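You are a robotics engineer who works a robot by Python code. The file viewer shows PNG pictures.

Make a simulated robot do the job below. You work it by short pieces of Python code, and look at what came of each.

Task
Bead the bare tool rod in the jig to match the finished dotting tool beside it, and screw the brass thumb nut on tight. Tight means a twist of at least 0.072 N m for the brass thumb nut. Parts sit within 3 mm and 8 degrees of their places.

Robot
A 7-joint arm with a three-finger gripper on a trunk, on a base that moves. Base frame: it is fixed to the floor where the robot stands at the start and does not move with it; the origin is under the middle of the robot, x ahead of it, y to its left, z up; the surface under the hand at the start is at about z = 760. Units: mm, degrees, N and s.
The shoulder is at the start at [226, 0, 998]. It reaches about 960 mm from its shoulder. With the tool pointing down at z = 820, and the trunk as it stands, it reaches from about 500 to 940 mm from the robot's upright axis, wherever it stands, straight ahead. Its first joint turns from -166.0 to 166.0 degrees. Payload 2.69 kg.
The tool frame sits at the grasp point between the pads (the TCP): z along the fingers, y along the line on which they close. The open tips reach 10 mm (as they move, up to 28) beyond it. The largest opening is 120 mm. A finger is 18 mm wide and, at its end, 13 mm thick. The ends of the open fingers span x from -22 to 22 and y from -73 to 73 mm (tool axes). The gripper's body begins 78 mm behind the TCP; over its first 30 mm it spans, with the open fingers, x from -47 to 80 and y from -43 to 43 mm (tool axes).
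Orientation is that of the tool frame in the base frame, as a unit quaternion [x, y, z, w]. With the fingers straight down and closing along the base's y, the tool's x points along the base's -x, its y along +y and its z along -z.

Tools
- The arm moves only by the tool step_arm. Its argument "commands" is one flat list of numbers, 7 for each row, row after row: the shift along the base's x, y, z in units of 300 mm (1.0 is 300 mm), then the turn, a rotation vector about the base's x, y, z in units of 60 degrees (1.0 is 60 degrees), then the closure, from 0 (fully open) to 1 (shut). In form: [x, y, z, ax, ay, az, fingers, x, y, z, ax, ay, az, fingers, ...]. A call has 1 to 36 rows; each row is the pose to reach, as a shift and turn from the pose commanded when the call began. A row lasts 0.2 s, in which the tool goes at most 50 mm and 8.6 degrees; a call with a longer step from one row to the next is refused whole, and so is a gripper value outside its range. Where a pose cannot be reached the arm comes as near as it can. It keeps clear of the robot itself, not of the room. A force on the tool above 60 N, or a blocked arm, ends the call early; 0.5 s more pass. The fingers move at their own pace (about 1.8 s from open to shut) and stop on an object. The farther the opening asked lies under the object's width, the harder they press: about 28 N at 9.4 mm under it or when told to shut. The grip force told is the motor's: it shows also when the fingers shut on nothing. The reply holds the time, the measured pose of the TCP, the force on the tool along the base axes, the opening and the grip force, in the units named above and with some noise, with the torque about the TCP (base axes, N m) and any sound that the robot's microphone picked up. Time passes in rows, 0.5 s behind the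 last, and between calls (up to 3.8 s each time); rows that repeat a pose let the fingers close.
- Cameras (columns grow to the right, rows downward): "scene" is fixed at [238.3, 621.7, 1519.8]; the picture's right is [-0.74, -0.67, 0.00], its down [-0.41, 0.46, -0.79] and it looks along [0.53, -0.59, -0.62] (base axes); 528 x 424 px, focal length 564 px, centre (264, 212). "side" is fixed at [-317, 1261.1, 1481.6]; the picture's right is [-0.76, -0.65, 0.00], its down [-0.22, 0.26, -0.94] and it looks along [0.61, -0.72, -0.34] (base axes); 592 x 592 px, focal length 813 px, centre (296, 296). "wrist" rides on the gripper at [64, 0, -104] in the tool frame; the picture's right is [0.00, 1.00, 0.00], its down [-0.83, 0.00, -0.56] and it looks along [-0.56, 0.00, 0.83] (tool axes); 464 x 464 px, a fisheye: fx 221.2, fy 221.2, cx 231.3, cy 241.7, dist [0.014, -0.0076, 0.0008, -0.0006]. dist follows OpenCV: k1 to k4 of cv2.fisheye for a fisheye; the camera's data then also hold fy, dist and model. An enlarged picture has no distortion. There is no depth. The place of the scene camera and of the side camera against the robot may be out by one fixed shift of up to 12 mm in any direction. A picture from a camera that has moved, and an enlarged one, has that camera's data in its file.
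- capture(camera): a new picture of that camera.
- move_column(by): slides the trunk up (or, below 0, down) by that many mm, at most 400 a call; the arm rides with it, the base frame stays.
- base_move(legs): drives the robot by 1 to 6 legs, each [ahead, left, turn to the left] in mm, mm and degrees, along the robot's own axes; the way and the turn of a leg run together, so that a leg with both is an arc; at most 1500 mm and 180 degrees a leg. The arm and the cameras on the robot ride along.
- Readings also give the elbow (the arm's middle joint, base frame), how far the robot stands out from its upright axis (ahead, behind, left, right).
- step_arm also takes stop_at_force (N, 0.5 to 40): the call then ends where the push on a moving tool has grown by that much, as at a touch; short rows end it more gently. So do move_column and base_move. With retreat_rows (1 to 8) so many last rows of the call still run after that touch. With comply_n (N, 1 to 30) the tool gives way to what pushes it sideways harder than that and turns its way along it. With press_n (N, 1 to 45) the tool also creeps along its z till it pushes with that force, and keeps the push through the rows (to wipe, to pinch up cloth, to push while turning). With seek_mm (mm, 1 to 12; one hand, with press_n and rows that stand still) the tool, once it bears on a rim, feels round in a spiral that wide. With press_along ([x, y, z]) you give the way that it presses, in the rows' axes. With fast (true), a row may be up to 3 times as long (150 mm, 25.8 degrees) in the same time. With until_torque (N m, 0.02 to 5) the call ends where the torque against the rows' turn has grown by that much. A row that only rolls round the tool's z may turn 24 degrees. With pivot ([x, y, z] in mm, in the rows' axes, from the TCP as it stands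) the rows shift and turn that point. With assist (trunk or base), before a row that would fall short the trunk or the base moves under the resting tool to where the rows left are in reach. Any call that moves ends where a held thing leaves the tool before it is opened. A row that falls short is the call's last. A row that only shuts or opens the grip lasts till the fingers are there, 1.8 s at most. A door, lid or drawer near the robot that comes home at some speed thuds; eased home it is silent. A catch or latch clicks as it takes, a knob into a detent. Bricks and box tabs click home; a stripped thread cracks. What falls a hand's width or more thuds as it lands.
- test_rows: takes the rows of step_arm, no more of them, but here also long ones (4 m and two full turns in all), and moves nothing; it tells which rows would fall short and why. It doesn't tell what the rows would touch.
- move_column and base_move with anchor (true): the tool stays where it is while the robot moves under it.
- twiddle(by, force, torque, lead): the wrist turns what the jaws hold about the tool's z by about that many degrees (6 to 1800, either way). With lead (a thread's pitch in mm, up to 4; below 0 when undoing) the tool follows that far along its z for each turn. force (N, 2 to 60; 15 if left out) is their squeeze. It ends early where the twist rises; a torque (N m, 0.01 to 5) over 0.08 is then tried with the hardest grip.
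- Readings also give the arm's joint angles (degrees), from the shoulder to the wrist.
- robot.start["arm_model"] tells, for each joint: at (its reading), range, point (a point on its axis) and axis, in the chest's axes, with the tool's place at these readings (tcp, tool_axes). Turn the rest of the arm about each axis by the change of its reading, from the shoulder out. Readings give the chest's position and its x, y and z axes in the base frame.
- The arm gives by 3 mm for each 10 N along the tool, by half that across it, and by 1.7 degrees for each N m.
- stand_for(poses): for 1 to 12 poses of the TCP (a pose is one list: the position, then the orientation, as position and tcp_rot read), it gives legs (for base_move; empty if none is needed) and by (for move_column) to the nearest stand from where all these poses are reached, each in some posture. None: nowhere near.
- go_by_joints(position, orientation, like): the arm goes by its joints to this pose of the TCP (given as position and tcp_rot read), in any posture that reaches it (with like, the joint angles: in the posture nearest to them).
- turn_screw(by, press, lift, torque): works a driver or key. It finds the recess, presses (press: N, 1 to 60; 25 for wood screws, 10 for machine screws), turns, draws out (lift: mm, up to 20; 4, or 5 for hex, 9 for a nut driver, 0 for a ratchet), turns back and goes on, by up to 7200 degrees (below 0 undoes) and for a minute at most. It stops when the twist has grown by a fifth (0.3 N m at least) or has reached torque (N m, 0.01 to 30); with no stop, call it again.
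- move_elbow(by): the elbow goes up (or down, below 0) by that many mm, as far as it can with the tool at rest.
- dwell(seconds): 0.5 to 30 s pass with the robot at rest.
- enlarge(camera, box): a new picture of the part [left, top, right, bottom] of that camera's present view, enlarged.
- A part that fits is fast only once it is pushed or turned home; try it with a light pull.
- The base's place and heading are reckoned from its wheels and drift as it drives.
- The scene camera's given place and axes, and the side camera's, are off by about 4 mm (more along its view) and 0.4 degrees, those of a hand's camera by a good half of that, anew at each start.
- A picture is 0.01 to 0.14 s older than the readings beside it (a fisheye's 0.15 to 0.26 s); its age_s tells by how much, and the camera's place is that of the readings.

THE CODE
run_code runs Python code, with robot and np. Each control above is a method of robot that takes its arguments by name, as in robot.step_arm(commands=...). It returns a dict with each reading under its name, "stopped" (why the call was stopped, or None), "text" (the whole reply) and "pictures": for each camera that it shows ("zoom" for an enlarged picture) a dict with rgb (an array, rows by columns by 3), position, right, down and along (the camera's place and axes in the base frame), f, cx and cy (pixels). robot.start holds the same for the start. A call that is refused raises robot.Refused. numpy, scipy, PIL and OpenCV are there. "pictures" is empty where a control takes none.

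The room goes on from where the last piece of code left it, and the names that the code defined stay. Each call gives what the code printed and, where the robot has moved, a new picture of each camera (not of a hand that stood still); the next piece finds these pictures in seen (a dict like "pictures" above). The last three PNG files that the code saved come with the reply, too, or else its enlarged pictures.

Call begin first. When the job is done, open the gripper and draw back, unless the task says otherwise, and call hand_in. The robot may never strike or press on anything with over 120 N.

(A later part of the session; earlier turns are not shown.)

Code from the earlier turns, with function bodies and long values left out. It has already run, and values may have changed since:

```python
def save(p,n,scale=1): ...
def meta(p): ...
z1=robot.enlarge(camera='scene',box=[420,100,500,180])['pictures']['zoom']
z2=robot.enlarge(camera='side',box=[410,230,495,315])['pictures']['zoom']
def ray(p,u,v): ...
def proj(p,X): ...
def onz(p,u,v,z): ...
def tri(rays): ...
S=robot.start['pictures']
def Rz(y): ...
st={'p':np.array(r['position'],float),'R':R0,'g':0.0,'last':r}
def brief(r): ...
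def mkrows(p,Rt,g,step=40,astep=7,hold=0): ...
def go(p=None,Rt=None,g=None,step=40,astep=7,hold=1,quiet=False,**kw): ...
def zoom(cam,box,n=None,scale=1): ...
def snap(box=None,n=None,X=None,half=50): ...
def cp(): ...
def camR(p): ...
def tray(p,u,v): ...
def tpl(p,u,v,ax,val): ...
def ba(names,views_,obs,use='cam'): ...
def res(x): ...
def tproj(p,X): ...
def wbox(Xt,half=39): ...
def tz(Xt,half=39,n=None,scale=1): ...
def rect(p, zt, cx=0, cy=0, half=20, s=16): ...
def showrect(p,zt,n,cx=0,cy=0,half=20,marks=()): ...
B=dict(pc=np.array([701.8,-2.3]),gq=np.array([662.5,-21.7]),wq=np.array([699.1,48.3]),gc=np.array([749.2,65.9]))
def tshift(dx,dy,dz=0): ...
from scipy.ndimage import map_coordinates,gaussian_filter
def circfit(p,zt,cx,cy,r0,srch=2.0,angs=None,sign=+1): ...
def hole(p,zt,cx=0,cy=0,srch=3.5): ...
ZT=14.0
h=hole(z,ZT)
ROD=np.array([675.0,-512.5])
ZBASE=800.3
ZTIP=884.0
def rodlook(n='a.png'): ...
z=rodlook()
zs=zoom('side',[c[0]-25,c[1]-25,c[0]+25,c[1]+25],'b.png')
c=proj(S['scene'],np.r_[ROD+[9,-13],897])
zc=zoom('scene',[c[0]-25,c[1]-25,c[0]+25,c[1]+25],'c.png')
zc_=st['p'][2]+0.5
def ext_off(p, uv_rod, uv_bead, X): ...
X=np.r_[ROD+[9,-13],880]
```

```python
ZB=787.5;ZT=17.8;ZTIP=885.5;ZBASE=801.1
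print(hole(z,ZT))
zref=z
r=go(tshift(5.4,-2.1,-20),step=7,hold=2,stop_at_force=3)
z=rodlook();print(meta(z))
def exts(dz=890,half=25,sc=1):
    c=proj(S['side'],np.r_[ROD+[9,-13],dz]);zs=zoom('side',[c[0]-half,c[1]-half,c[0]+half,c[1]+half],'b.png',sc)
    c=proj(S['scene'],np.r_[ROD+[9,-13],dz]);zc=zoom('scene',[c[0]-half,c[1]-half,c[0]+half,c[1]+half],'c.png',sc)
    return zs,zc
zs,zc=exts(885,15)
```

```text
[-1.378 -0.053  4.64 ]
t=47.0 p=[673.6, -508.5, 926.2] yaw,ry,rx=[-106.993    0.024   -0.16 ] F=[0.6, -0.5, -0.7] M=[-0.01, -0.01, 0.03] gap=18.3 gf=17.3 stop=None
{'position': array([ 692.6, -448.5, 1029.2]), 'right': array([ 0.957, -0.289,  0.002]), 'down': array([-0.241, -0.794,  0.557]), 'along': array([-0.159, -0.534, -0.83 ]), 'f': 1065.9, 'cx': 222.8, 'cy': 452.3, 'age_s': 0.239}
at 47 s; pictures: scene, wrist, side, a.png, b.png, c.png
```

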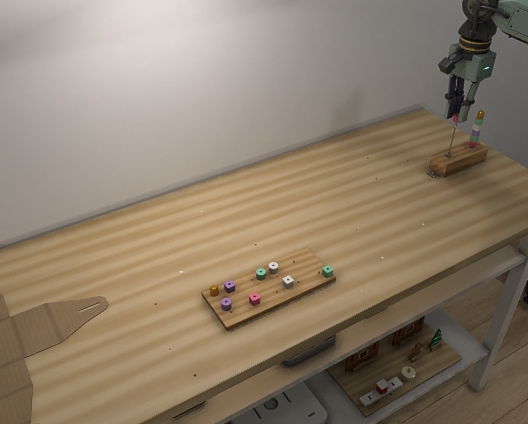

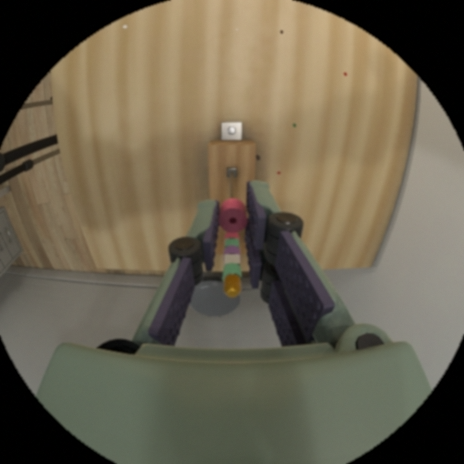

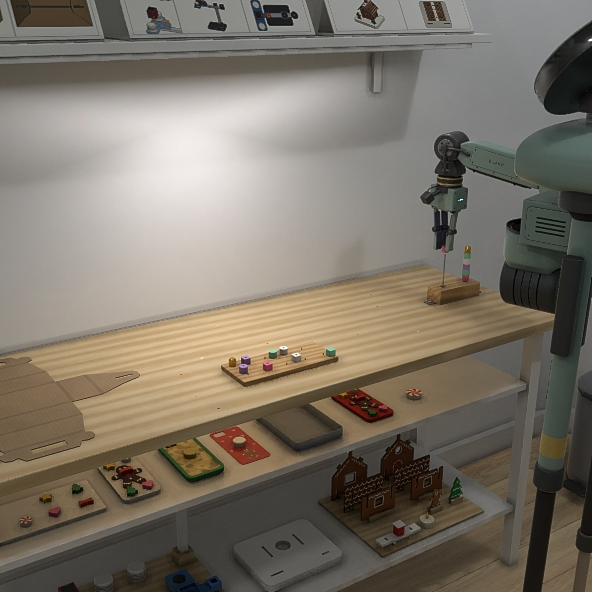

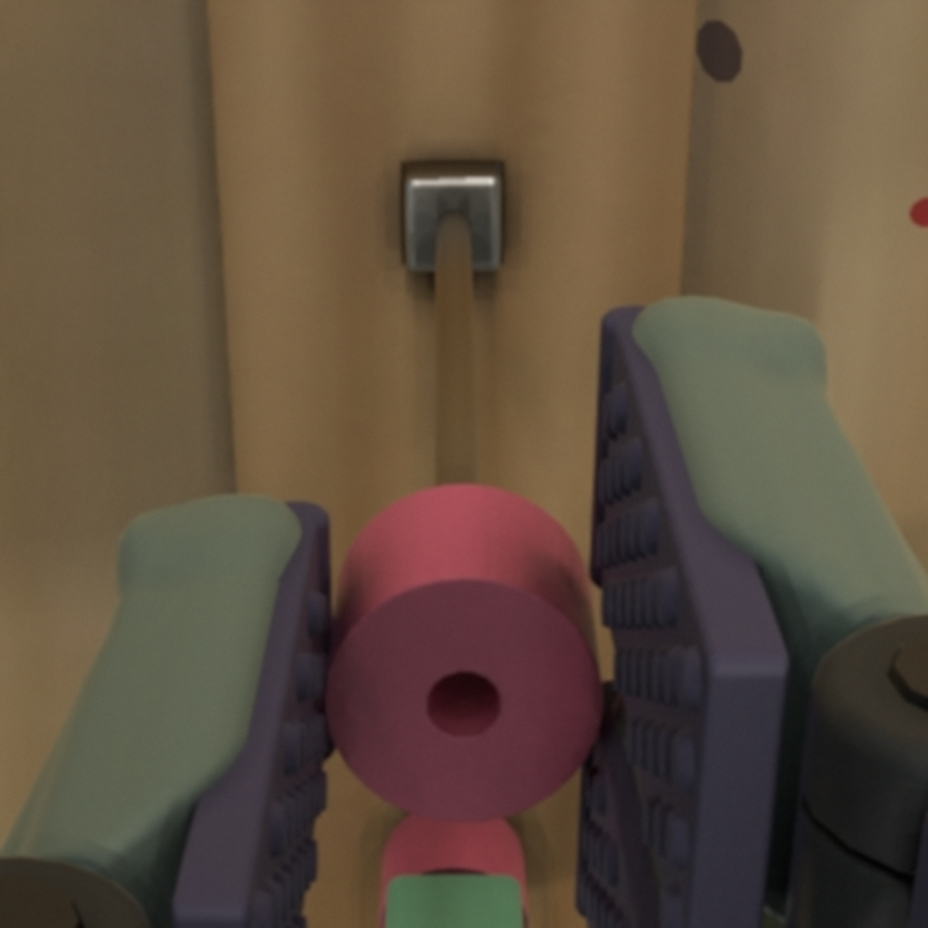

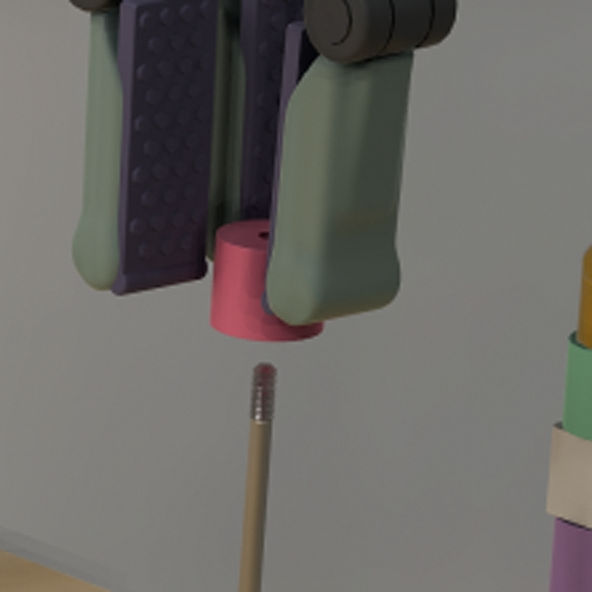

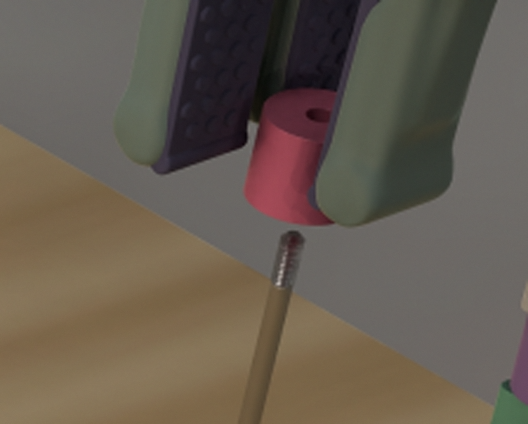

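```python
zc_=st['p'][2]+0.5
print('base tool',tpl(z,453.5/2,225/2,2,zc_-ZBASE),'rod mid',tpl(z,456/2,475/2,0,-1.4),'hole',hole(z,ZT,-1.4,0))
print(ext_off(zs,(265,366),(267,323),X),ext_off(zs,(265,366),(250,590),X))
print(ext_off(zc,(293,235),(320,115),X),ext_off(zc,(293,235),(249,422),X))
print(st['p'])
```

```text
base tool [ -1.644  -0.274 124.4  ] rod mid [-1.4   -0.293 55.658] hole [-1.407 -0.033  4.642]
(array([-0.724, -0.69 ]), np.float64(-0.12342369855313101), np.float64(7.21998089359829)) (array([-0.724, -0.69 ]), np.float64(-0.0825510923282037), np.float64(-37.92603362878049))
(array([-0.616, -0.788]), np.float64(-0.2150079725521413), np.float64(21.824179368073487)) (array([-0.616, -0.788]), np.float64(0.04662596417660564), np.float64(-34.99201449088241))
[ 674.571 -506.722  925.   ]
at 47 s; pictures: none, as the robot has not moved
```

```python
zref2=z;pref2=st['p'].copy()
r=go(tshift(-0.1,-0.15,-20),step=1.5,hold=3,stop_at_force=4);print(r['text'])
z=rodlook()
zs,zc=exts(878,15)
```

```text
t=50.5 p=[674.0, -506.4, 907.3] yaw,ry,rx=[-106.993    0.024   -0.16 ] F=[-0.2, -0.7, -0.2] M=[-0.03, -0.01, -0.01] gap=18.3 gf=17.0 stop=None
clock: 50.5
position: [674.0, -506.4, 907.3]
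tcp_rot: [0.804, 0.595, -0.001, 0.001]
force: [-0.2, -0.7, -0.2]
mean force: [-0.15, 0.04, -0.1]
moment: [-0.03, -0.01, -0.01]
finger_gap: 18.3
gripper_force: 17.0
joint angles: [88.6, 102.9, -81.2, 90.6, -76.9, 98.4, -69.0]
elbow: [314.3, -495.7, 1080.5]
joints allow a turn about the tool's z of: [130.0, -100.0]
trunk travel left (down, up): [-575.0, 38.0]
robot x, y, heading: [46.0, -152.2, -0.1]
stands out: [674.0, 306.0, 306.0, 430.0]
chest position: [173.2, -150.8, 996.7]
chest axes: [[1.0, 0.0016, 0.0], [-0.0016, 1.0, 0.0], [0.0, 0.0, 1.0]]
at 51 s; pictures: scene, wrist, side, a.png, b.png, c.png
```

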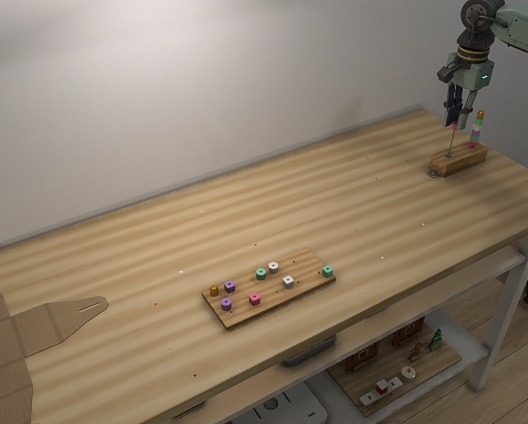

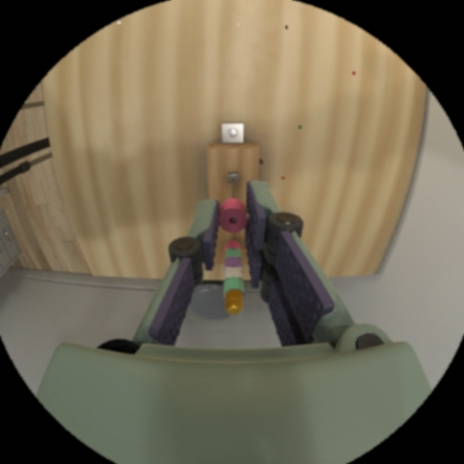

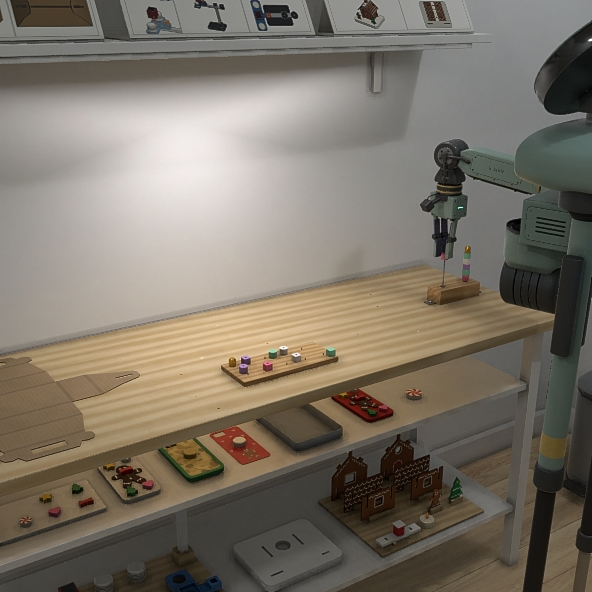

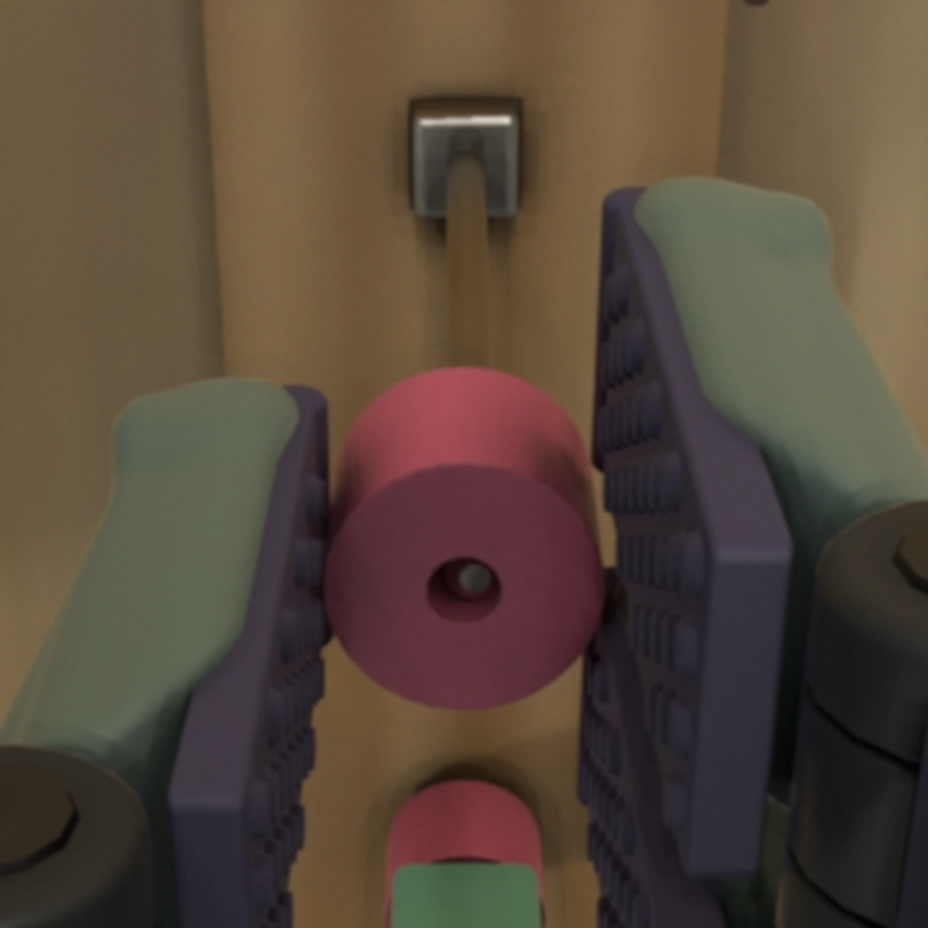

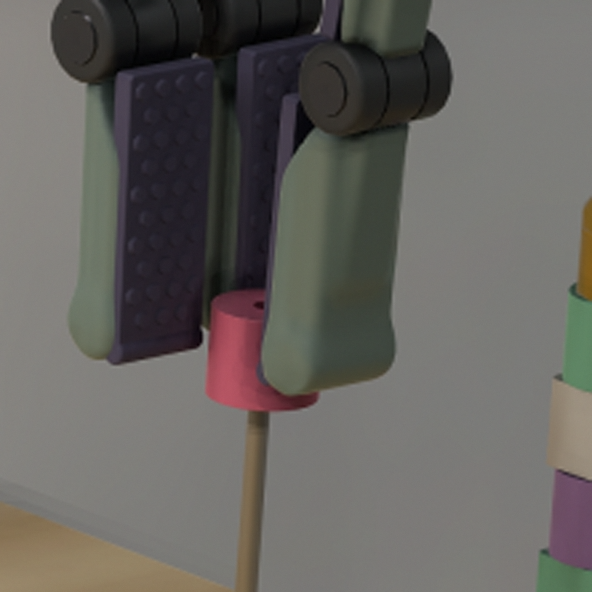

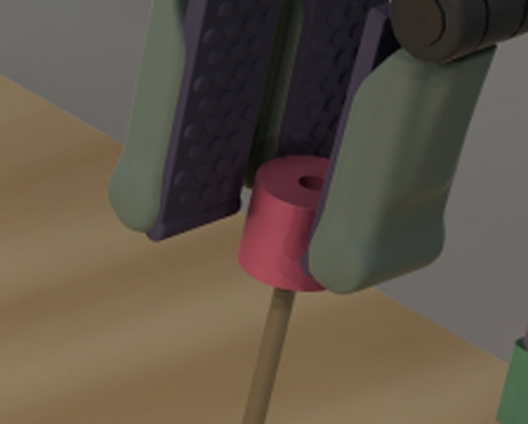

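```python
r=go(tshift(0,0.2,-65),step=5,hold=3,stop_at_force=5);print(r.get('mean force'))
z=tz([0,0,ZT],half=45,n='a.png');
if not r['stopped']:
    r=go(tshift(0,0,-8),step=0.7,hold=3,stop_at_force=2.5);print(r.get('mean force'))
z=tz([0,0,ZT],half=45,n='a.png');print(hole(z,ZT,-1.4,0))
zs,zc=exts(810,20)
```

```text
t=54.1 p=[672.7, -507.6, 841.8] yaw,ry,rx=[-106.993    0.024   -0.16 ] F=[-0.2, 0.7, -0.5] M=[0.05, 0.02, 0.0] gap=18.3 gf=17.1 stop=None
[0.11, 0.3, -0.14]
STOPPED clock: 57.0
position: [673.5, -508.7, 835.5]
tcp_rot: [0.804, 0.595, -0.001, 0.001]
force: [-0.1, -0.8, 0.2]
moment: [-0.01, -0.02, 0.03]
finger_gap: 18.3
gripper_force: 17.1
joint angles: [89.3, 97.8, -86.4, 93.9, -82.0, 93.0, -67.9]
elbow: [313.5, -505.3, 1046.2]
joints allow a turn about the tool's z of: [240.0, -100.0]
trunk travel left (down, up): [-573.0, 40.0]
robot x, y, heading: [46.0, -152.2, -0.1]
stands out: [674.0, 306.0, 306.0, 432.0]
chest position: [173.2, -150.7, 996.7]
chest axes: [[1.0, 0.0016, 0.0], [-0.0016, 1.0, 0.0], [0.0, 0.0, 1.0]]
stopped in row 12: the force on the tool changed by as much as was asked; the commanded pose now lies on the row's line, as far along as the tool got
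t=57.0 p=[673.5, -508.7, 835.5] yaw,ry,rx=[-106.993    0.024   -0.16 ] F=[-0.1, -0.8, 0.2] M=[-0.01, -0.02, 0.03] gap=18.3 gf=17.1 stop=stopped in row 12: the force on the tool changed by as much as was asked; the commanded pose now lies on the row's line, as far along as the tool got
None
[-1.366 -0.049  4.862]
at 57 s; pictures: scene, wrist, side, a.png, b.png, c.png
```

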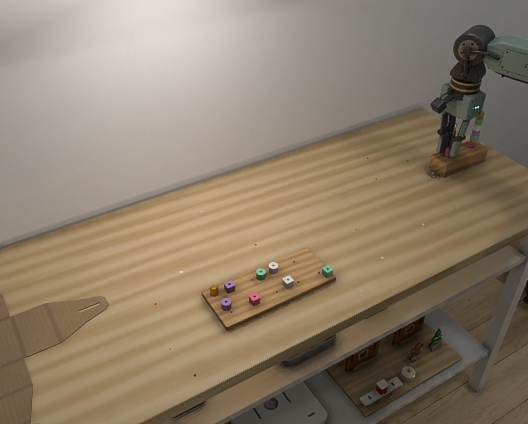

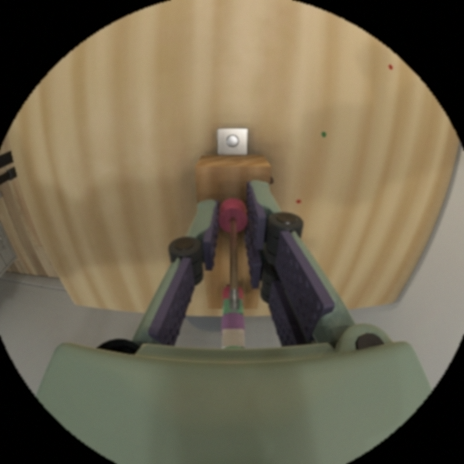

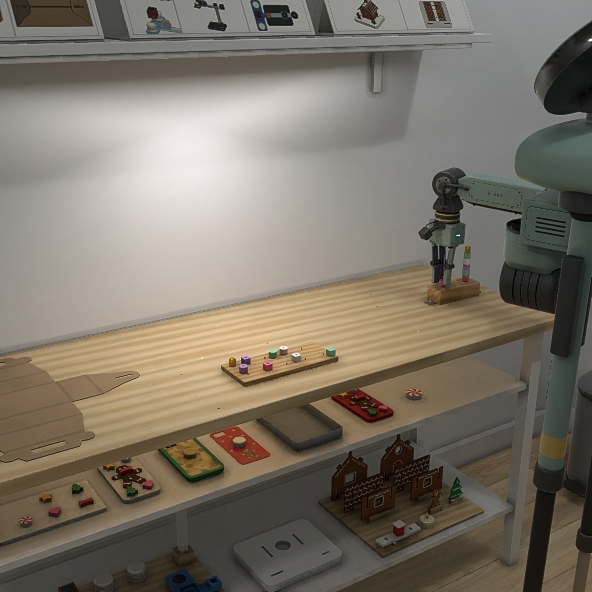

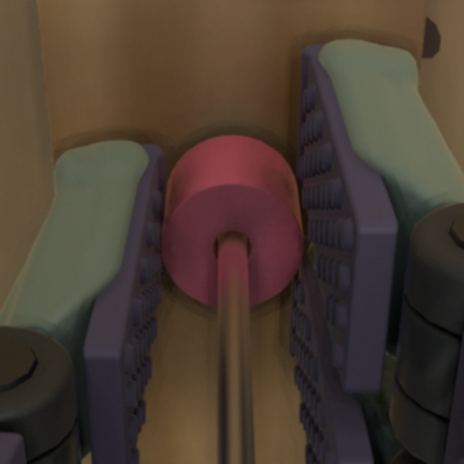

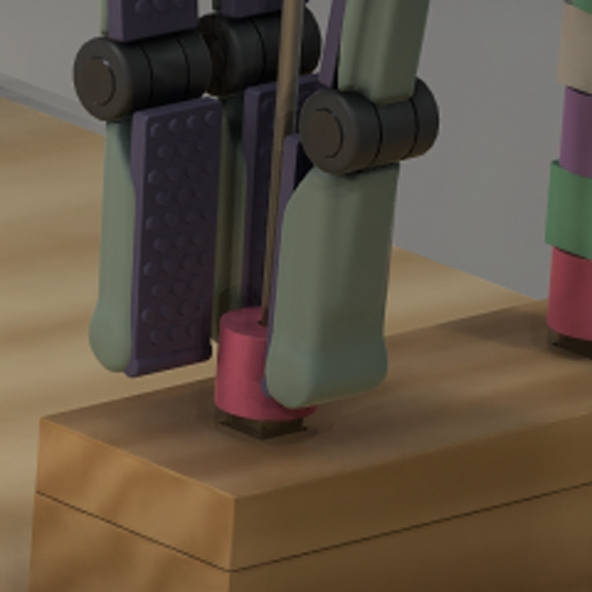

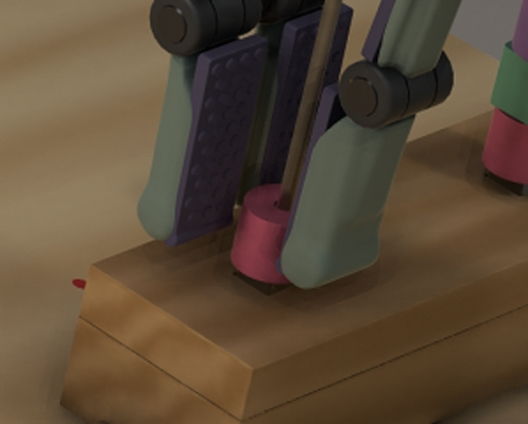

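```python
st['p']=pref2+st['R'].apply([-0.1,0.05,0]);st['p'][2]=834.0
RODC=st['p'][:2].copy();print(RODC)
def go(p=None,Rt=None,g=None,step=40,astep=7,hold=1,quiet=False,**kw):
    p=st['p'].copy() if p is None else np.array(p,float)
    Rt=st['R'] if Rt is None else (Rz(Rt) if np.isscalar(Rt) else Rt)
    g=st['g'] if g is None else g
    rows=mkrows(p,Rt,g,step,astep,hold)
    assert len(rows)<=36,len(rows)
    m0=np.array(st['last']['position']);p0=st['p'].copy()
    r=robot.step_arm(commands=[float(x) for row in rows for x in row],**kw)
    st['g']=g;st['last']=r;st['R']=Rt
    if r['stopped']:
        d=p-p0;L=np.linalg.norm(d)
        bias=np.array([0,0,1.3 if p[1]<-300 else 0.4])
        st['p']=p0+d/L*np.clip((np.array(r['position'])-bias-p0)@d/L,0,L) if L>0 else p0
    else: st['p']=p
    if not quiet or r['stopped']: print(brief(r),'mean',r.get('mean force'),'cmd',st['p'])
    for l in r['text'].split('\n'):
        if any(w in l for w in ['sound','thud','click','short','crack','heard']): print('!!',l)
    return r
r=go(g=1-34/120,hold=2)
r=go(tshift(0,0,111),step=12,hold=2,stop_at_force=6)
assert not r['stopped']
z=rodlook('a.png');zafter1=z
zs=zoom('side',[420,235,490,305],'b.png')
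```

```text
[ 674.589 -506.832]
t=58.6 p=[673.6, -508.7, 835.5] yaw,ry,rx=[-106.993    0.024   -0.16 ] F=[-0.2, 0.6, -0.3] M=[-0.02, -0.04, 0.0] gap=33.9 gf=0.1 stop=None mean [0.0, -0.17, 0.08] cmd [ 674.589 -506.832  834.   ]
t=63.6 p=[673.8, -508.1, 945.4] yaw,ry,rx=[-106.993    0.024   -0.16 ] F=[-0.6, -0.3, 0.0] M=[-0.01, -0.01, 0.03] gap=33.9 gf=0.0 stop=None mean [0.32, -0.07, 0.18] cmd [ 674.589 -506.832  945.   ]
at 64 s; pictures: scene, wrist, side, a.png, b.png
```

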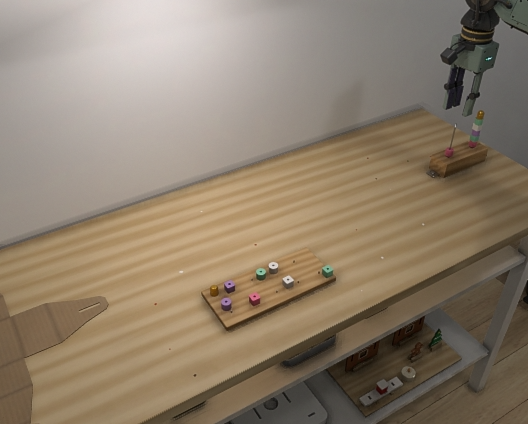

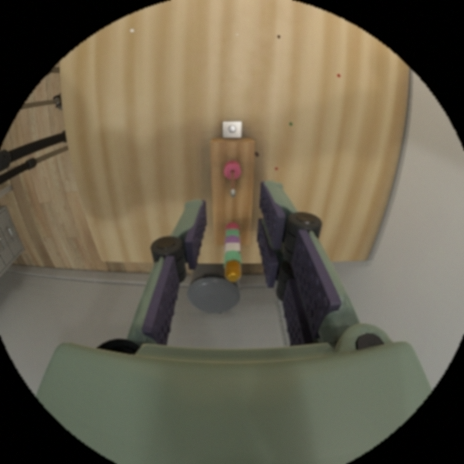

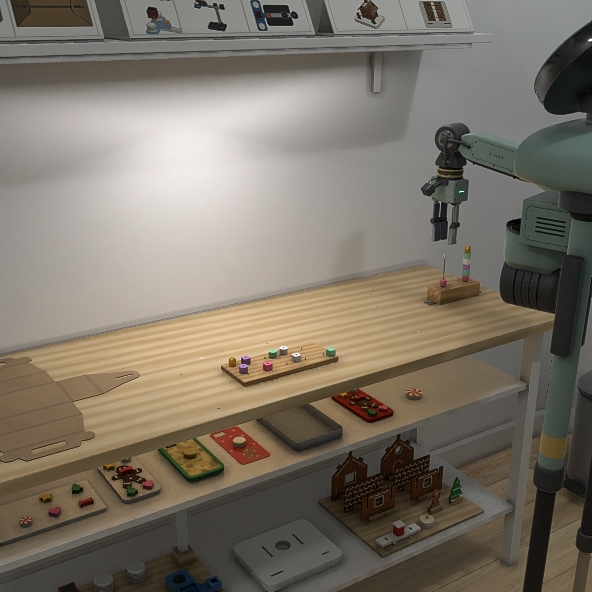

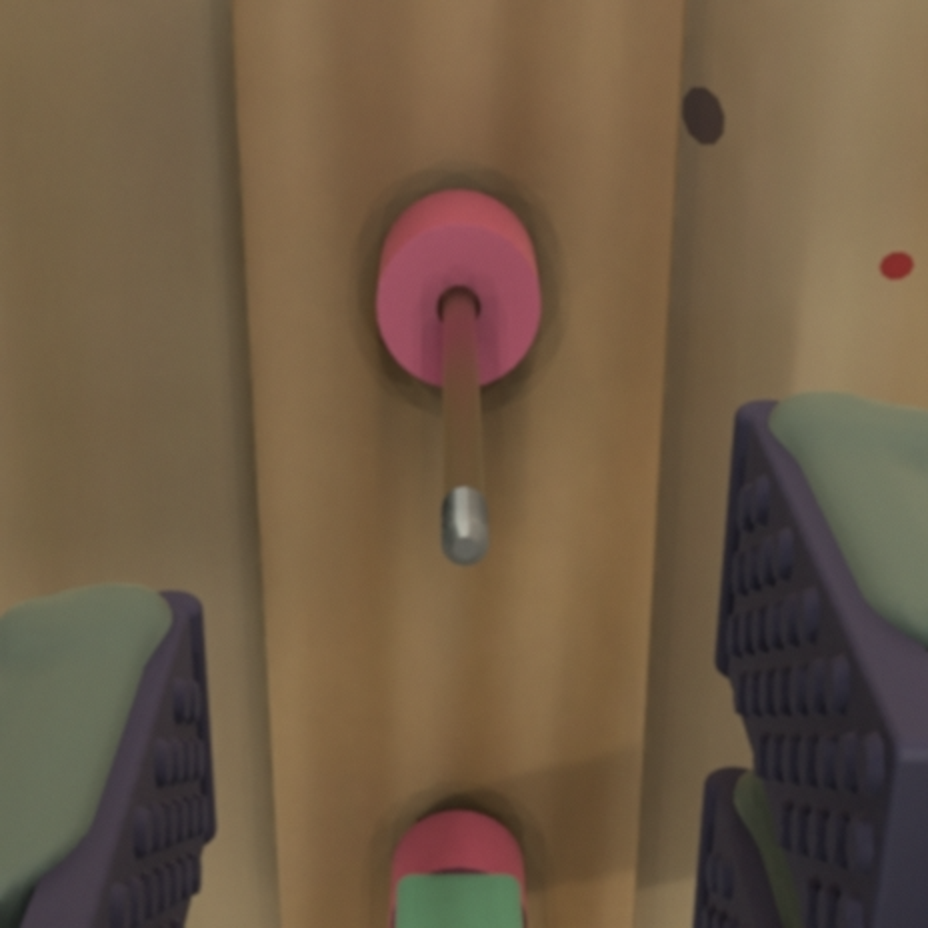

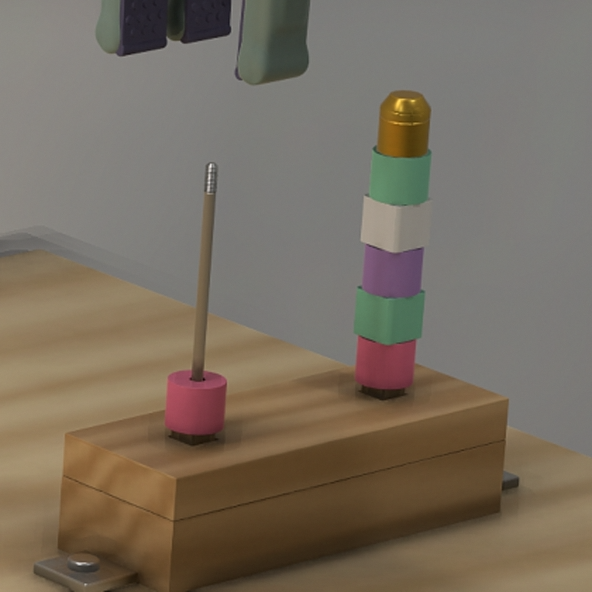

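```python
print('tip tool',tpl(zafter1,464.5/2,545/2,2,945.5-ZTIP))
def hover(xy,yaw,gap=30,z=828):
    go([*st['p'][:2],965],hold=0,quiet=True) if st['p'][2]<960 else None
    go([700,-150,965],(yaw-107)/2,quiet=True,hold=0,g=1-gap/120)
    go([*xy,880],yaw,quiet=True,hold=0)
    return go([*xy,z],step=20,hold=2)
def look(cx=-1,cy=0,srch=4,n=True,D=17.7):
    zt=st['p'][2]+0.5-ZB
    z=tz([0,0,zt],n='a.png' if n else None);h=hole(z,zt,cx,cy,srch)
    if n: showrect(z,zt,'b.png',marks=[(h[0],h[1],h[2]/2),(h[0],h[1],D/2)])
    print('zt',zt,'hole',h);return z,zt,h
def sqfit(z,zt,h,w0=16):
    s=16;half=13
    im,X,Y=rect(z,zt,h[0],h[1],half,s);L=gaussian_filter(np.log(im.astype(np.float32)+10),(1.5,1.5,0))
    G=np.sqrt(sum(np.hypot(*np.gradient(L[...,c]))**2 for c in range(3)))
    t=np.linspace(-5.5,5.5,23);best=[]
    for a in np.arange(-15,15.01,0.25):
        c,sn=np.cos(np.radians(a)),np.sin(np.radians(a))
        for w in np.arange(w0-1.5,w0+1.51,0.1):
            P=np.concatenate([np.c_[t*0+w/2,t],np.c_[t*0-w/2,t],np.c_[t,t*0+w/2],np.c_[t,t*0-w/2]])
            x=c*P[:,0]-sn*P[:,1];y=sn*P[:,0]+c*P[:,1]
            best.append((np.sqrt(map_coordinates(G,[(half-x)*s-.5,(half+y)*s-.5],order=1)).mean(),a,w))
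    return max(best)[1:]   # turn about tool z (base yaw is the negative), width
r=hover(B['gq']+[-1.5,1],-17)
z,zt,h=look();print(sqfit(z,zt,h))
```

```text
tip tool [-1.104  0.402 60.   ]
t=69.4 p=[660.7, -19.4, 830.5] yaw,ry,rx=[-17.135   0.147  -0.21 ] F=[0.1, -0.6, -0.2] M=[0.03, -0.01, -0.01] gap=29.8 gf=0.0 stop=None mean [0.09, -0.16, 0.23] cmd [661.  -20.7 828. ]
zt 41.0 hole [-1.169 -1.602  4.656]
(np.float64(-2.0), np.float64(15.699999999999996))
at 69 s; pictures: scene, wrist, side, a.png, b.png
```

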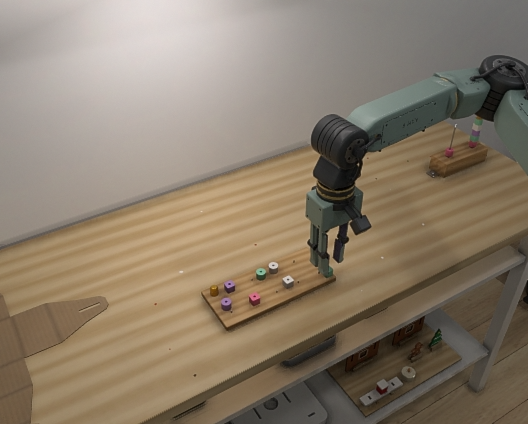

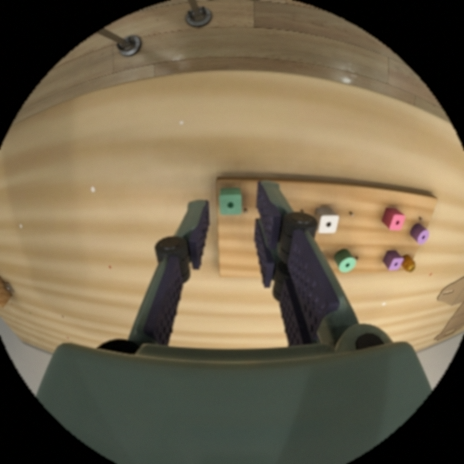

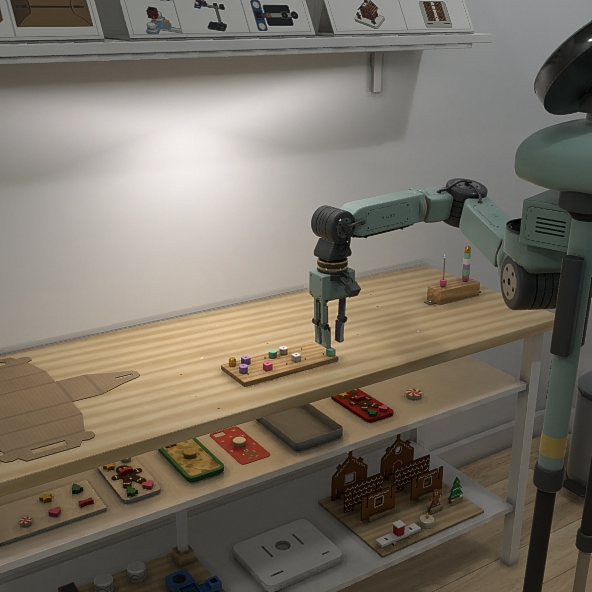

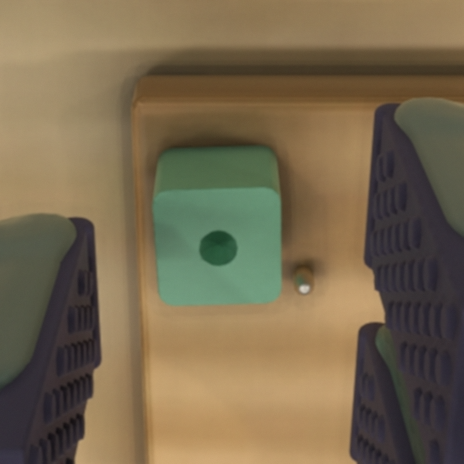

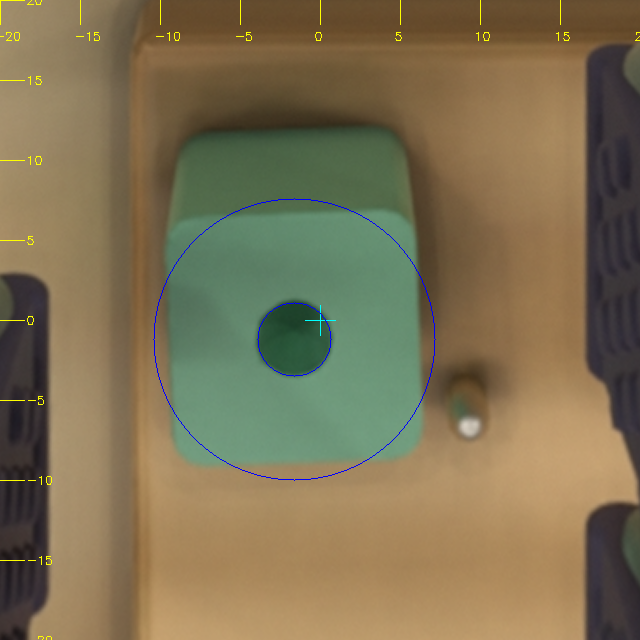

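```python
r=go(tshift(0,-1.0,-22),-15,step=5,hold=2,stop_at_force=4)
z,zt,h=look();print(sqfit(z,zt,h))
```

```text
t=71.0 p=[658.9, -23.2, 806.9] yaw,ry,rx=[-15.174   0.03   -0.227] F=[0.4, -0.4, -1.1] M=[0.0, 0.02, -0.01] gap=29.8 gf=0.1 stop=None mean [0.27, -0.24, -0.07] cmd [660.708 -21.656 806.   ]
zt 19.0 hole [-1.229  2.279  4.682]
(np.float64(0.0), np.float64(15.699999999999996))
at 71 s; pictures: scene, wrist, side, a.png, b.png
```

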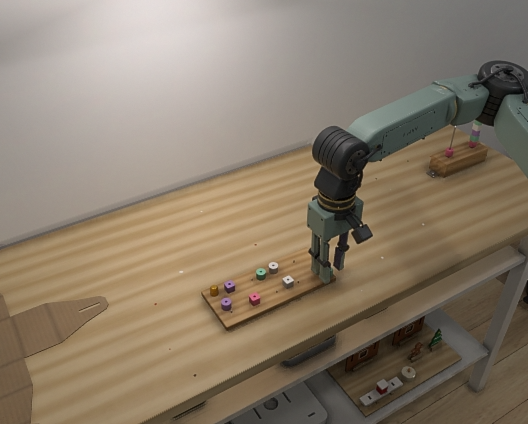

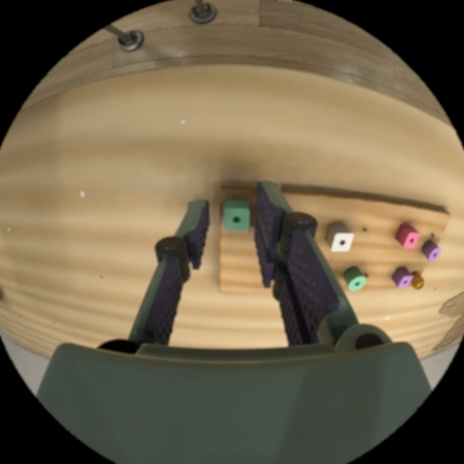

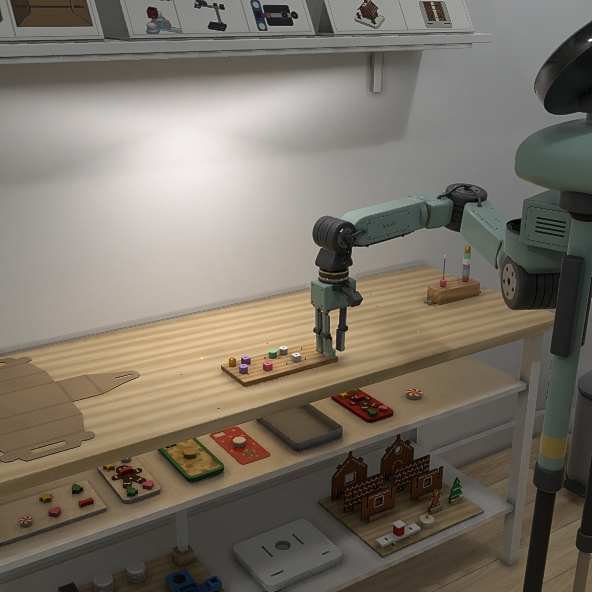

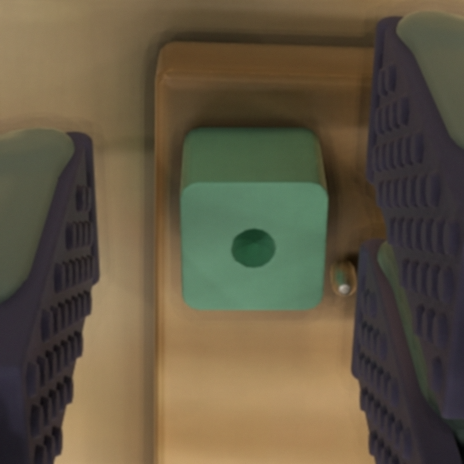

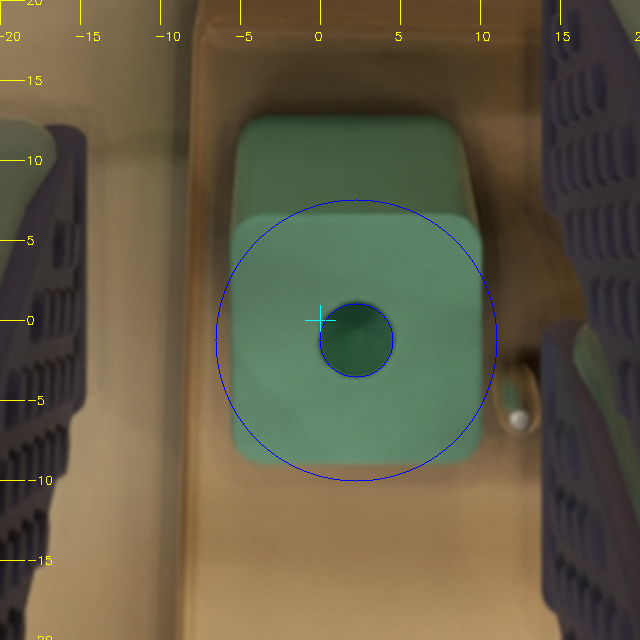

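```python
print(st['last']['joint angles'])
for i in range(4):
    if abs(h[1]+0.3)<0.6: break
    r=go(tshift(0,(h[1]+0.3)*0.4,0),hold=2);print(r['joint angles'])
    z,zt,h=look(h[0],0)
```

```text
[43.6, 98.7, -87.3, 122.2, -81.2, 87.9, -86.1]
t=71.7 p=[659.1, -23.9, 807.5] yaw,ry,rx=[-15.174   0.03   -0.227] F=[-0.1, 1.3, 0.3] M=[0.01, -0.02, 0.0] gap=29.8 gf=0.0 stop=None mean [-0.07, 0.44, 0.12] cmd [660.975 -20.66  806.   ]
[43.3, 98.7, -87.3, 122.1, -81.2, 87.9, -85.9]
zt 19.0 hole [-1.778  0.9    4.713]
t=72.4 p=[659.9, -21.1, 806.7] yaw,ry,rx=[-15.174   0.03   -0.227] F=[0.1, -0.4, 0.5] M=[-0.02, 0.04, 0.01] gap=29.8 gf=0.1 stop=None mean [0.33, -0.05, -0.09] cmd [661.099 -20.196 806.   ]
[43.2, 98.7, -87.3, 121.9, -81.2, 87.9, -86.0]
zt 19.0 hole [-1.22   0.043  4.706]
at 72 s; pictures: scene, wrist, side, a.png, b.png
```

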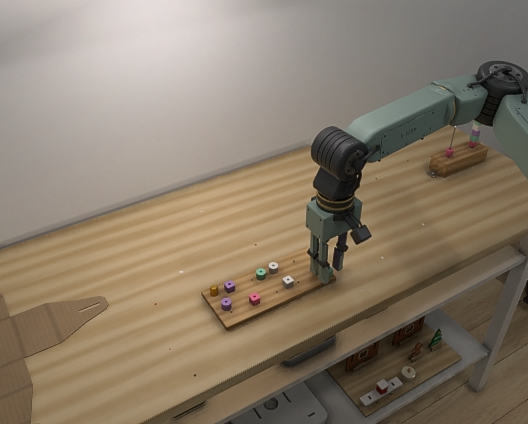

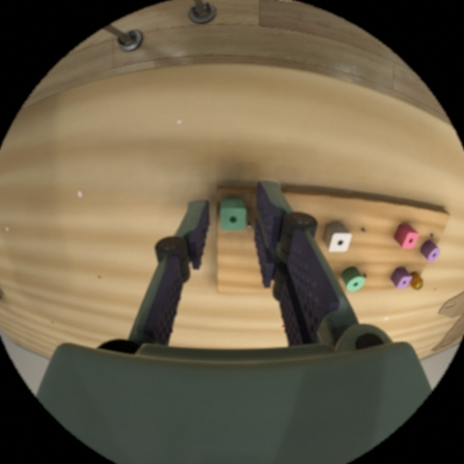

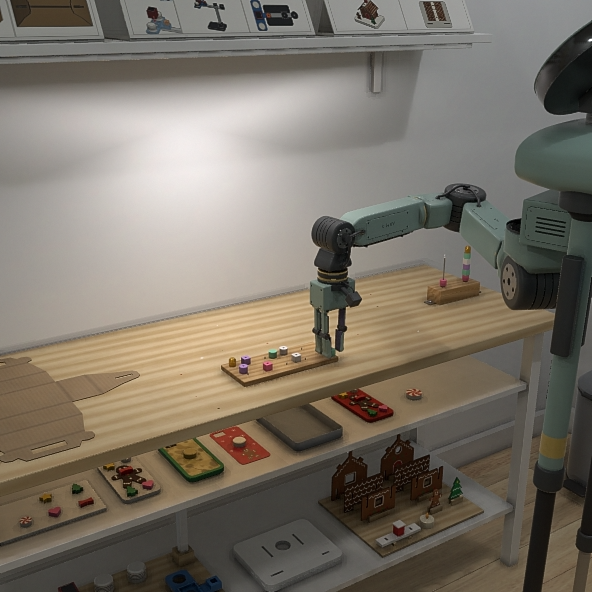

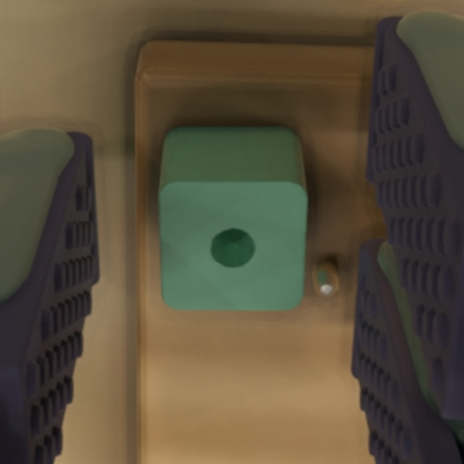

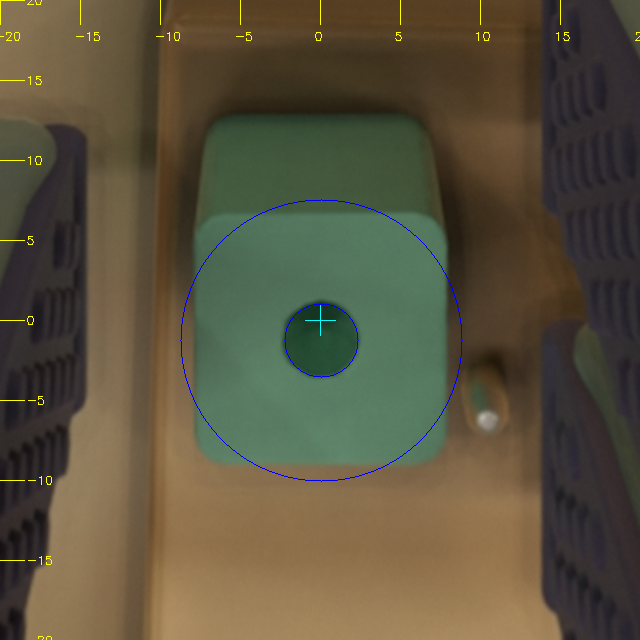

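```python
def grab(w):
    global ZT,H
    go(g=1-(w+3.5)/120,hold=1,quiet=True)
    r=go(g=1-(w-6.5)/120,hold=3)
    ZT=st['p'][2]+0.5-ZB
    r=go(tshift(0,0,12),step=3,hold=1,stop_at_force=6);assert not r['stopped']
    r=go(tshift(0,0,60),step=20,hold=2)
    z=tz([0,0,ZT]);H=hole(z,ZT,-1,0);print('in hand',ZT,H)
    return z
def carry(zh=945):
    go([700,-100,965],-30,quiet=True,hold=0)
    xy=RODC-Rz(-107).apply([H[0]+1.4,H[1],0])[:2]
    go([*xy,965],-107,hold=1,quiet=True)
    return go([*xy,zh],step=10,hold=2)
z=grab(15.7);print(sqfit(z,ZT,H))
r=carry(948)
z=rodlook();print(hole(z,ZT,-1,0))
zs,zc=exts(895,20)
```

```text
t=74.6 p=[659.9, -21.1, 806.7] yaw,ry,rx=[-14.704   0.143  -0.213] F=[-0.8, 0.3, 0.0] M=[0.0, 0.0, 0.0] gap=15.8 gf=16.8 stop=None mean [0.06, 0.15, 0.15] cmd [661.099 -20.196 806.   ]
t=75.8 p=[659.9, -21.6, 819.0] yaw,ry,rx=[-14.704   0.143  -0.213] F=[-0.7, 0.5, -1.1] M=[-0.01, 0.0, -0.01] gap=15.8 gf=16.8 stop=None mean None cmd [661.099 -20.196 818.   ]
t=77.0 p=[660.7, -21.6, 879.1] yaw,ry,rx=[-14.704   0.143  -0.213] F=[-0.8, 0.2, -0.1] M=[0.01, 0.03, 0.01] gap=15.8 gf=16.9 stop=None mean [-0.36, -0.01, 0.25] cmd [661.099 -20.196 878.   ]
in hand 19.0 [-1.244 -0.309  4.653]
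(np.float64(-0.25), np.float64(15.699999999999996))
t=81.8 p=[673.0, -508.0, 950.8] yaw,ry,rx=[-106.833   -0.16    -0.024] F=[-0.2, 0.3, -0.9] M=[0.0, -0.02, -0.02] gap=15.8 gf=17.0 stop=None mean [0.35, -0.17, 0.02] cmd [ 674.84  -507.072  948.   ]
[-1.222 -0.315  4.634]
at 82 s; pictures: scene, wrist, side, a.png, b.png, c.png
```

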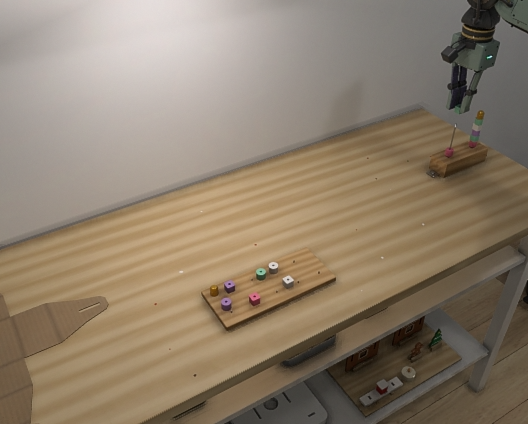

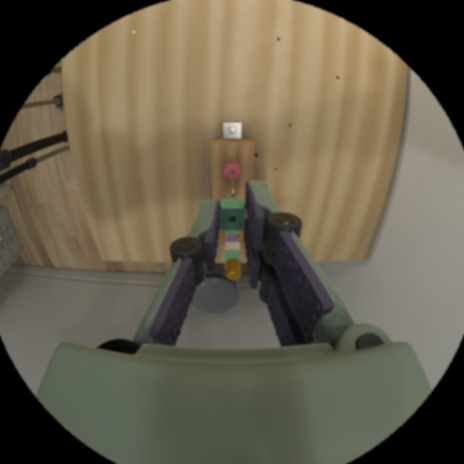

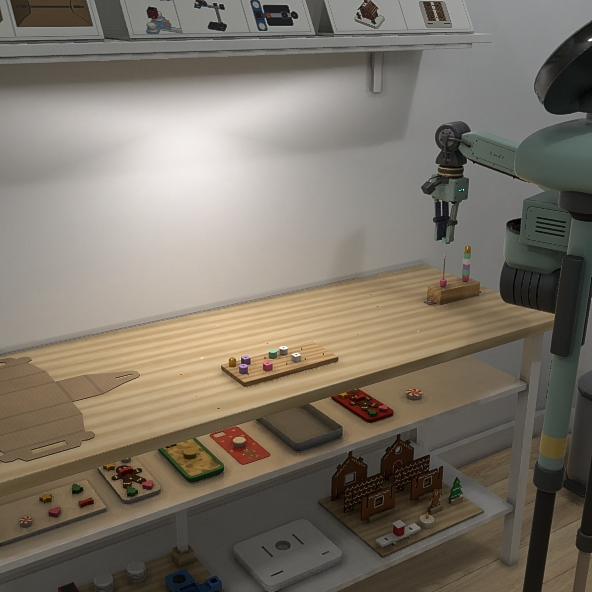

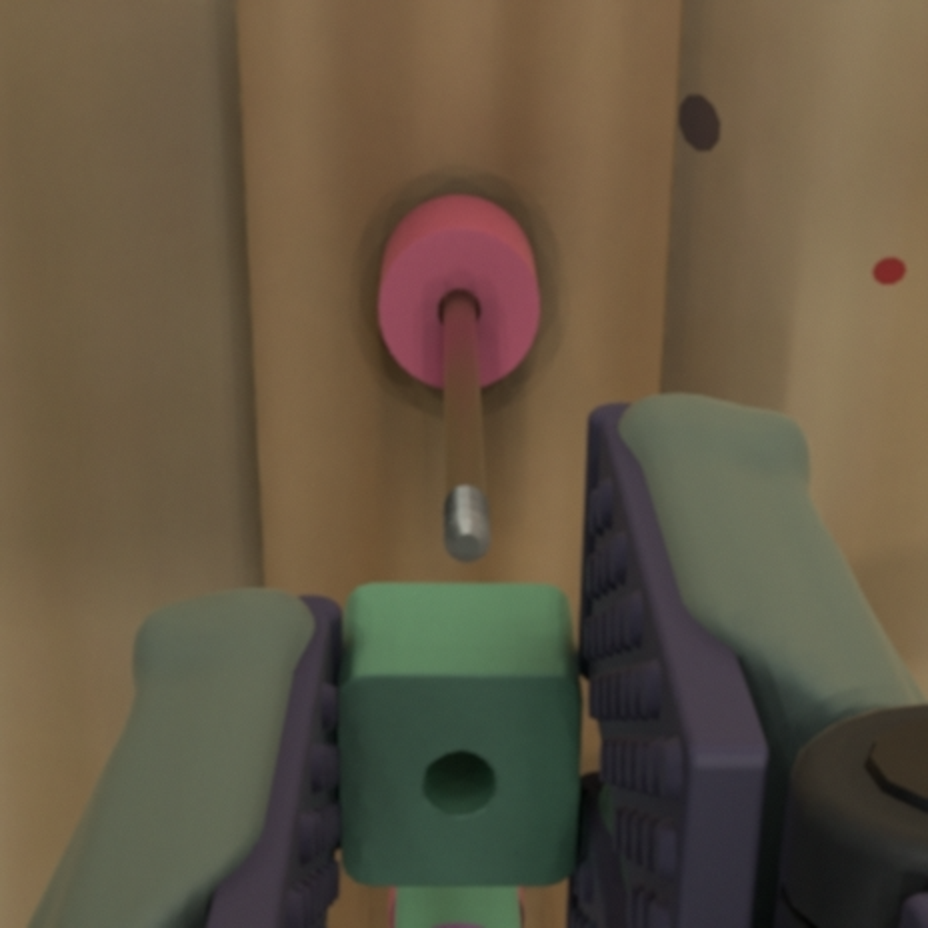

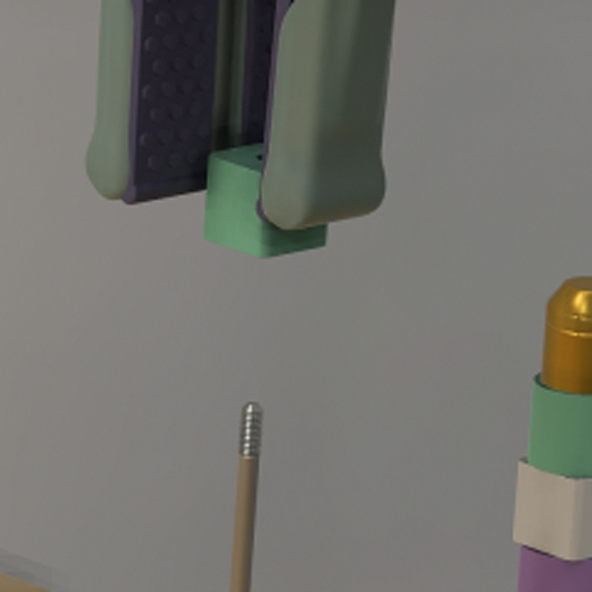

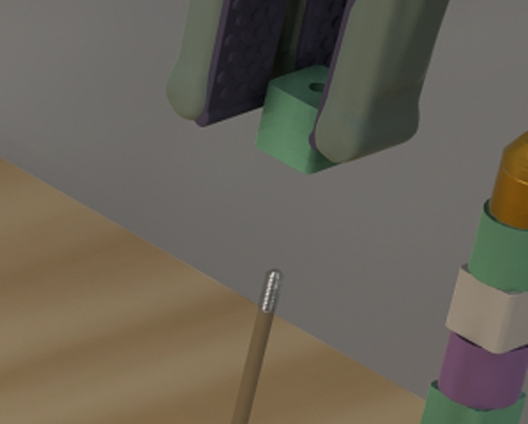

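```python
BH=15.6
def stacktop(z,n,cx=-1.3,cy=0):
    zt=st['p'][2]+0.5-(ZBASE+n*BH)
    return circfit(z,zt,cx,cy,2.35,2.5,angs=np.arange(-105,106,4))
print('tip',tpl(z,466.5/2,541/2,2,948.5-ZTIP),'stack',stacktop(z,1))
def prehover(n,dx,dy):
    zt=ZTIP+ZT+BH+5-0.5
    go(tshift(dx,dy,zt-st['p'][2]),step=7,hold=2,stop_at_force=3)
    z=rodlook();s_=stacktop(z,n);print('stack',s_,'hand',H,'diff',(s_-H)[:2])
    return z,s_
z,s_=prehover(1,-0.3,0.5)
zs,zc=exts(888,15)
```

```text
tip [-1.949  0.598 63.   ] stack [-2.3    0.243  4.632]
t=83.3 p=[673.8, -509.1, 925.8] yaw,ry,rx=[-106.833   -0.16    -0.024] F=[-0.3, -0.3, 0.5] M=[-0.03, 0.01, 0.01] gap=15.8 gf=16.9 stop=None mean [-0.07, 0.06, 0.29] cmd [ 675.23  -507.505  924.6  ]
stack [-1.482 -0.47   4.707] hand [-1.244 -0.309  4.653] diff [-0.238 -0.161]
at 83 s; pictures: scene, wrist, side, a.png, b.png, c.png
```

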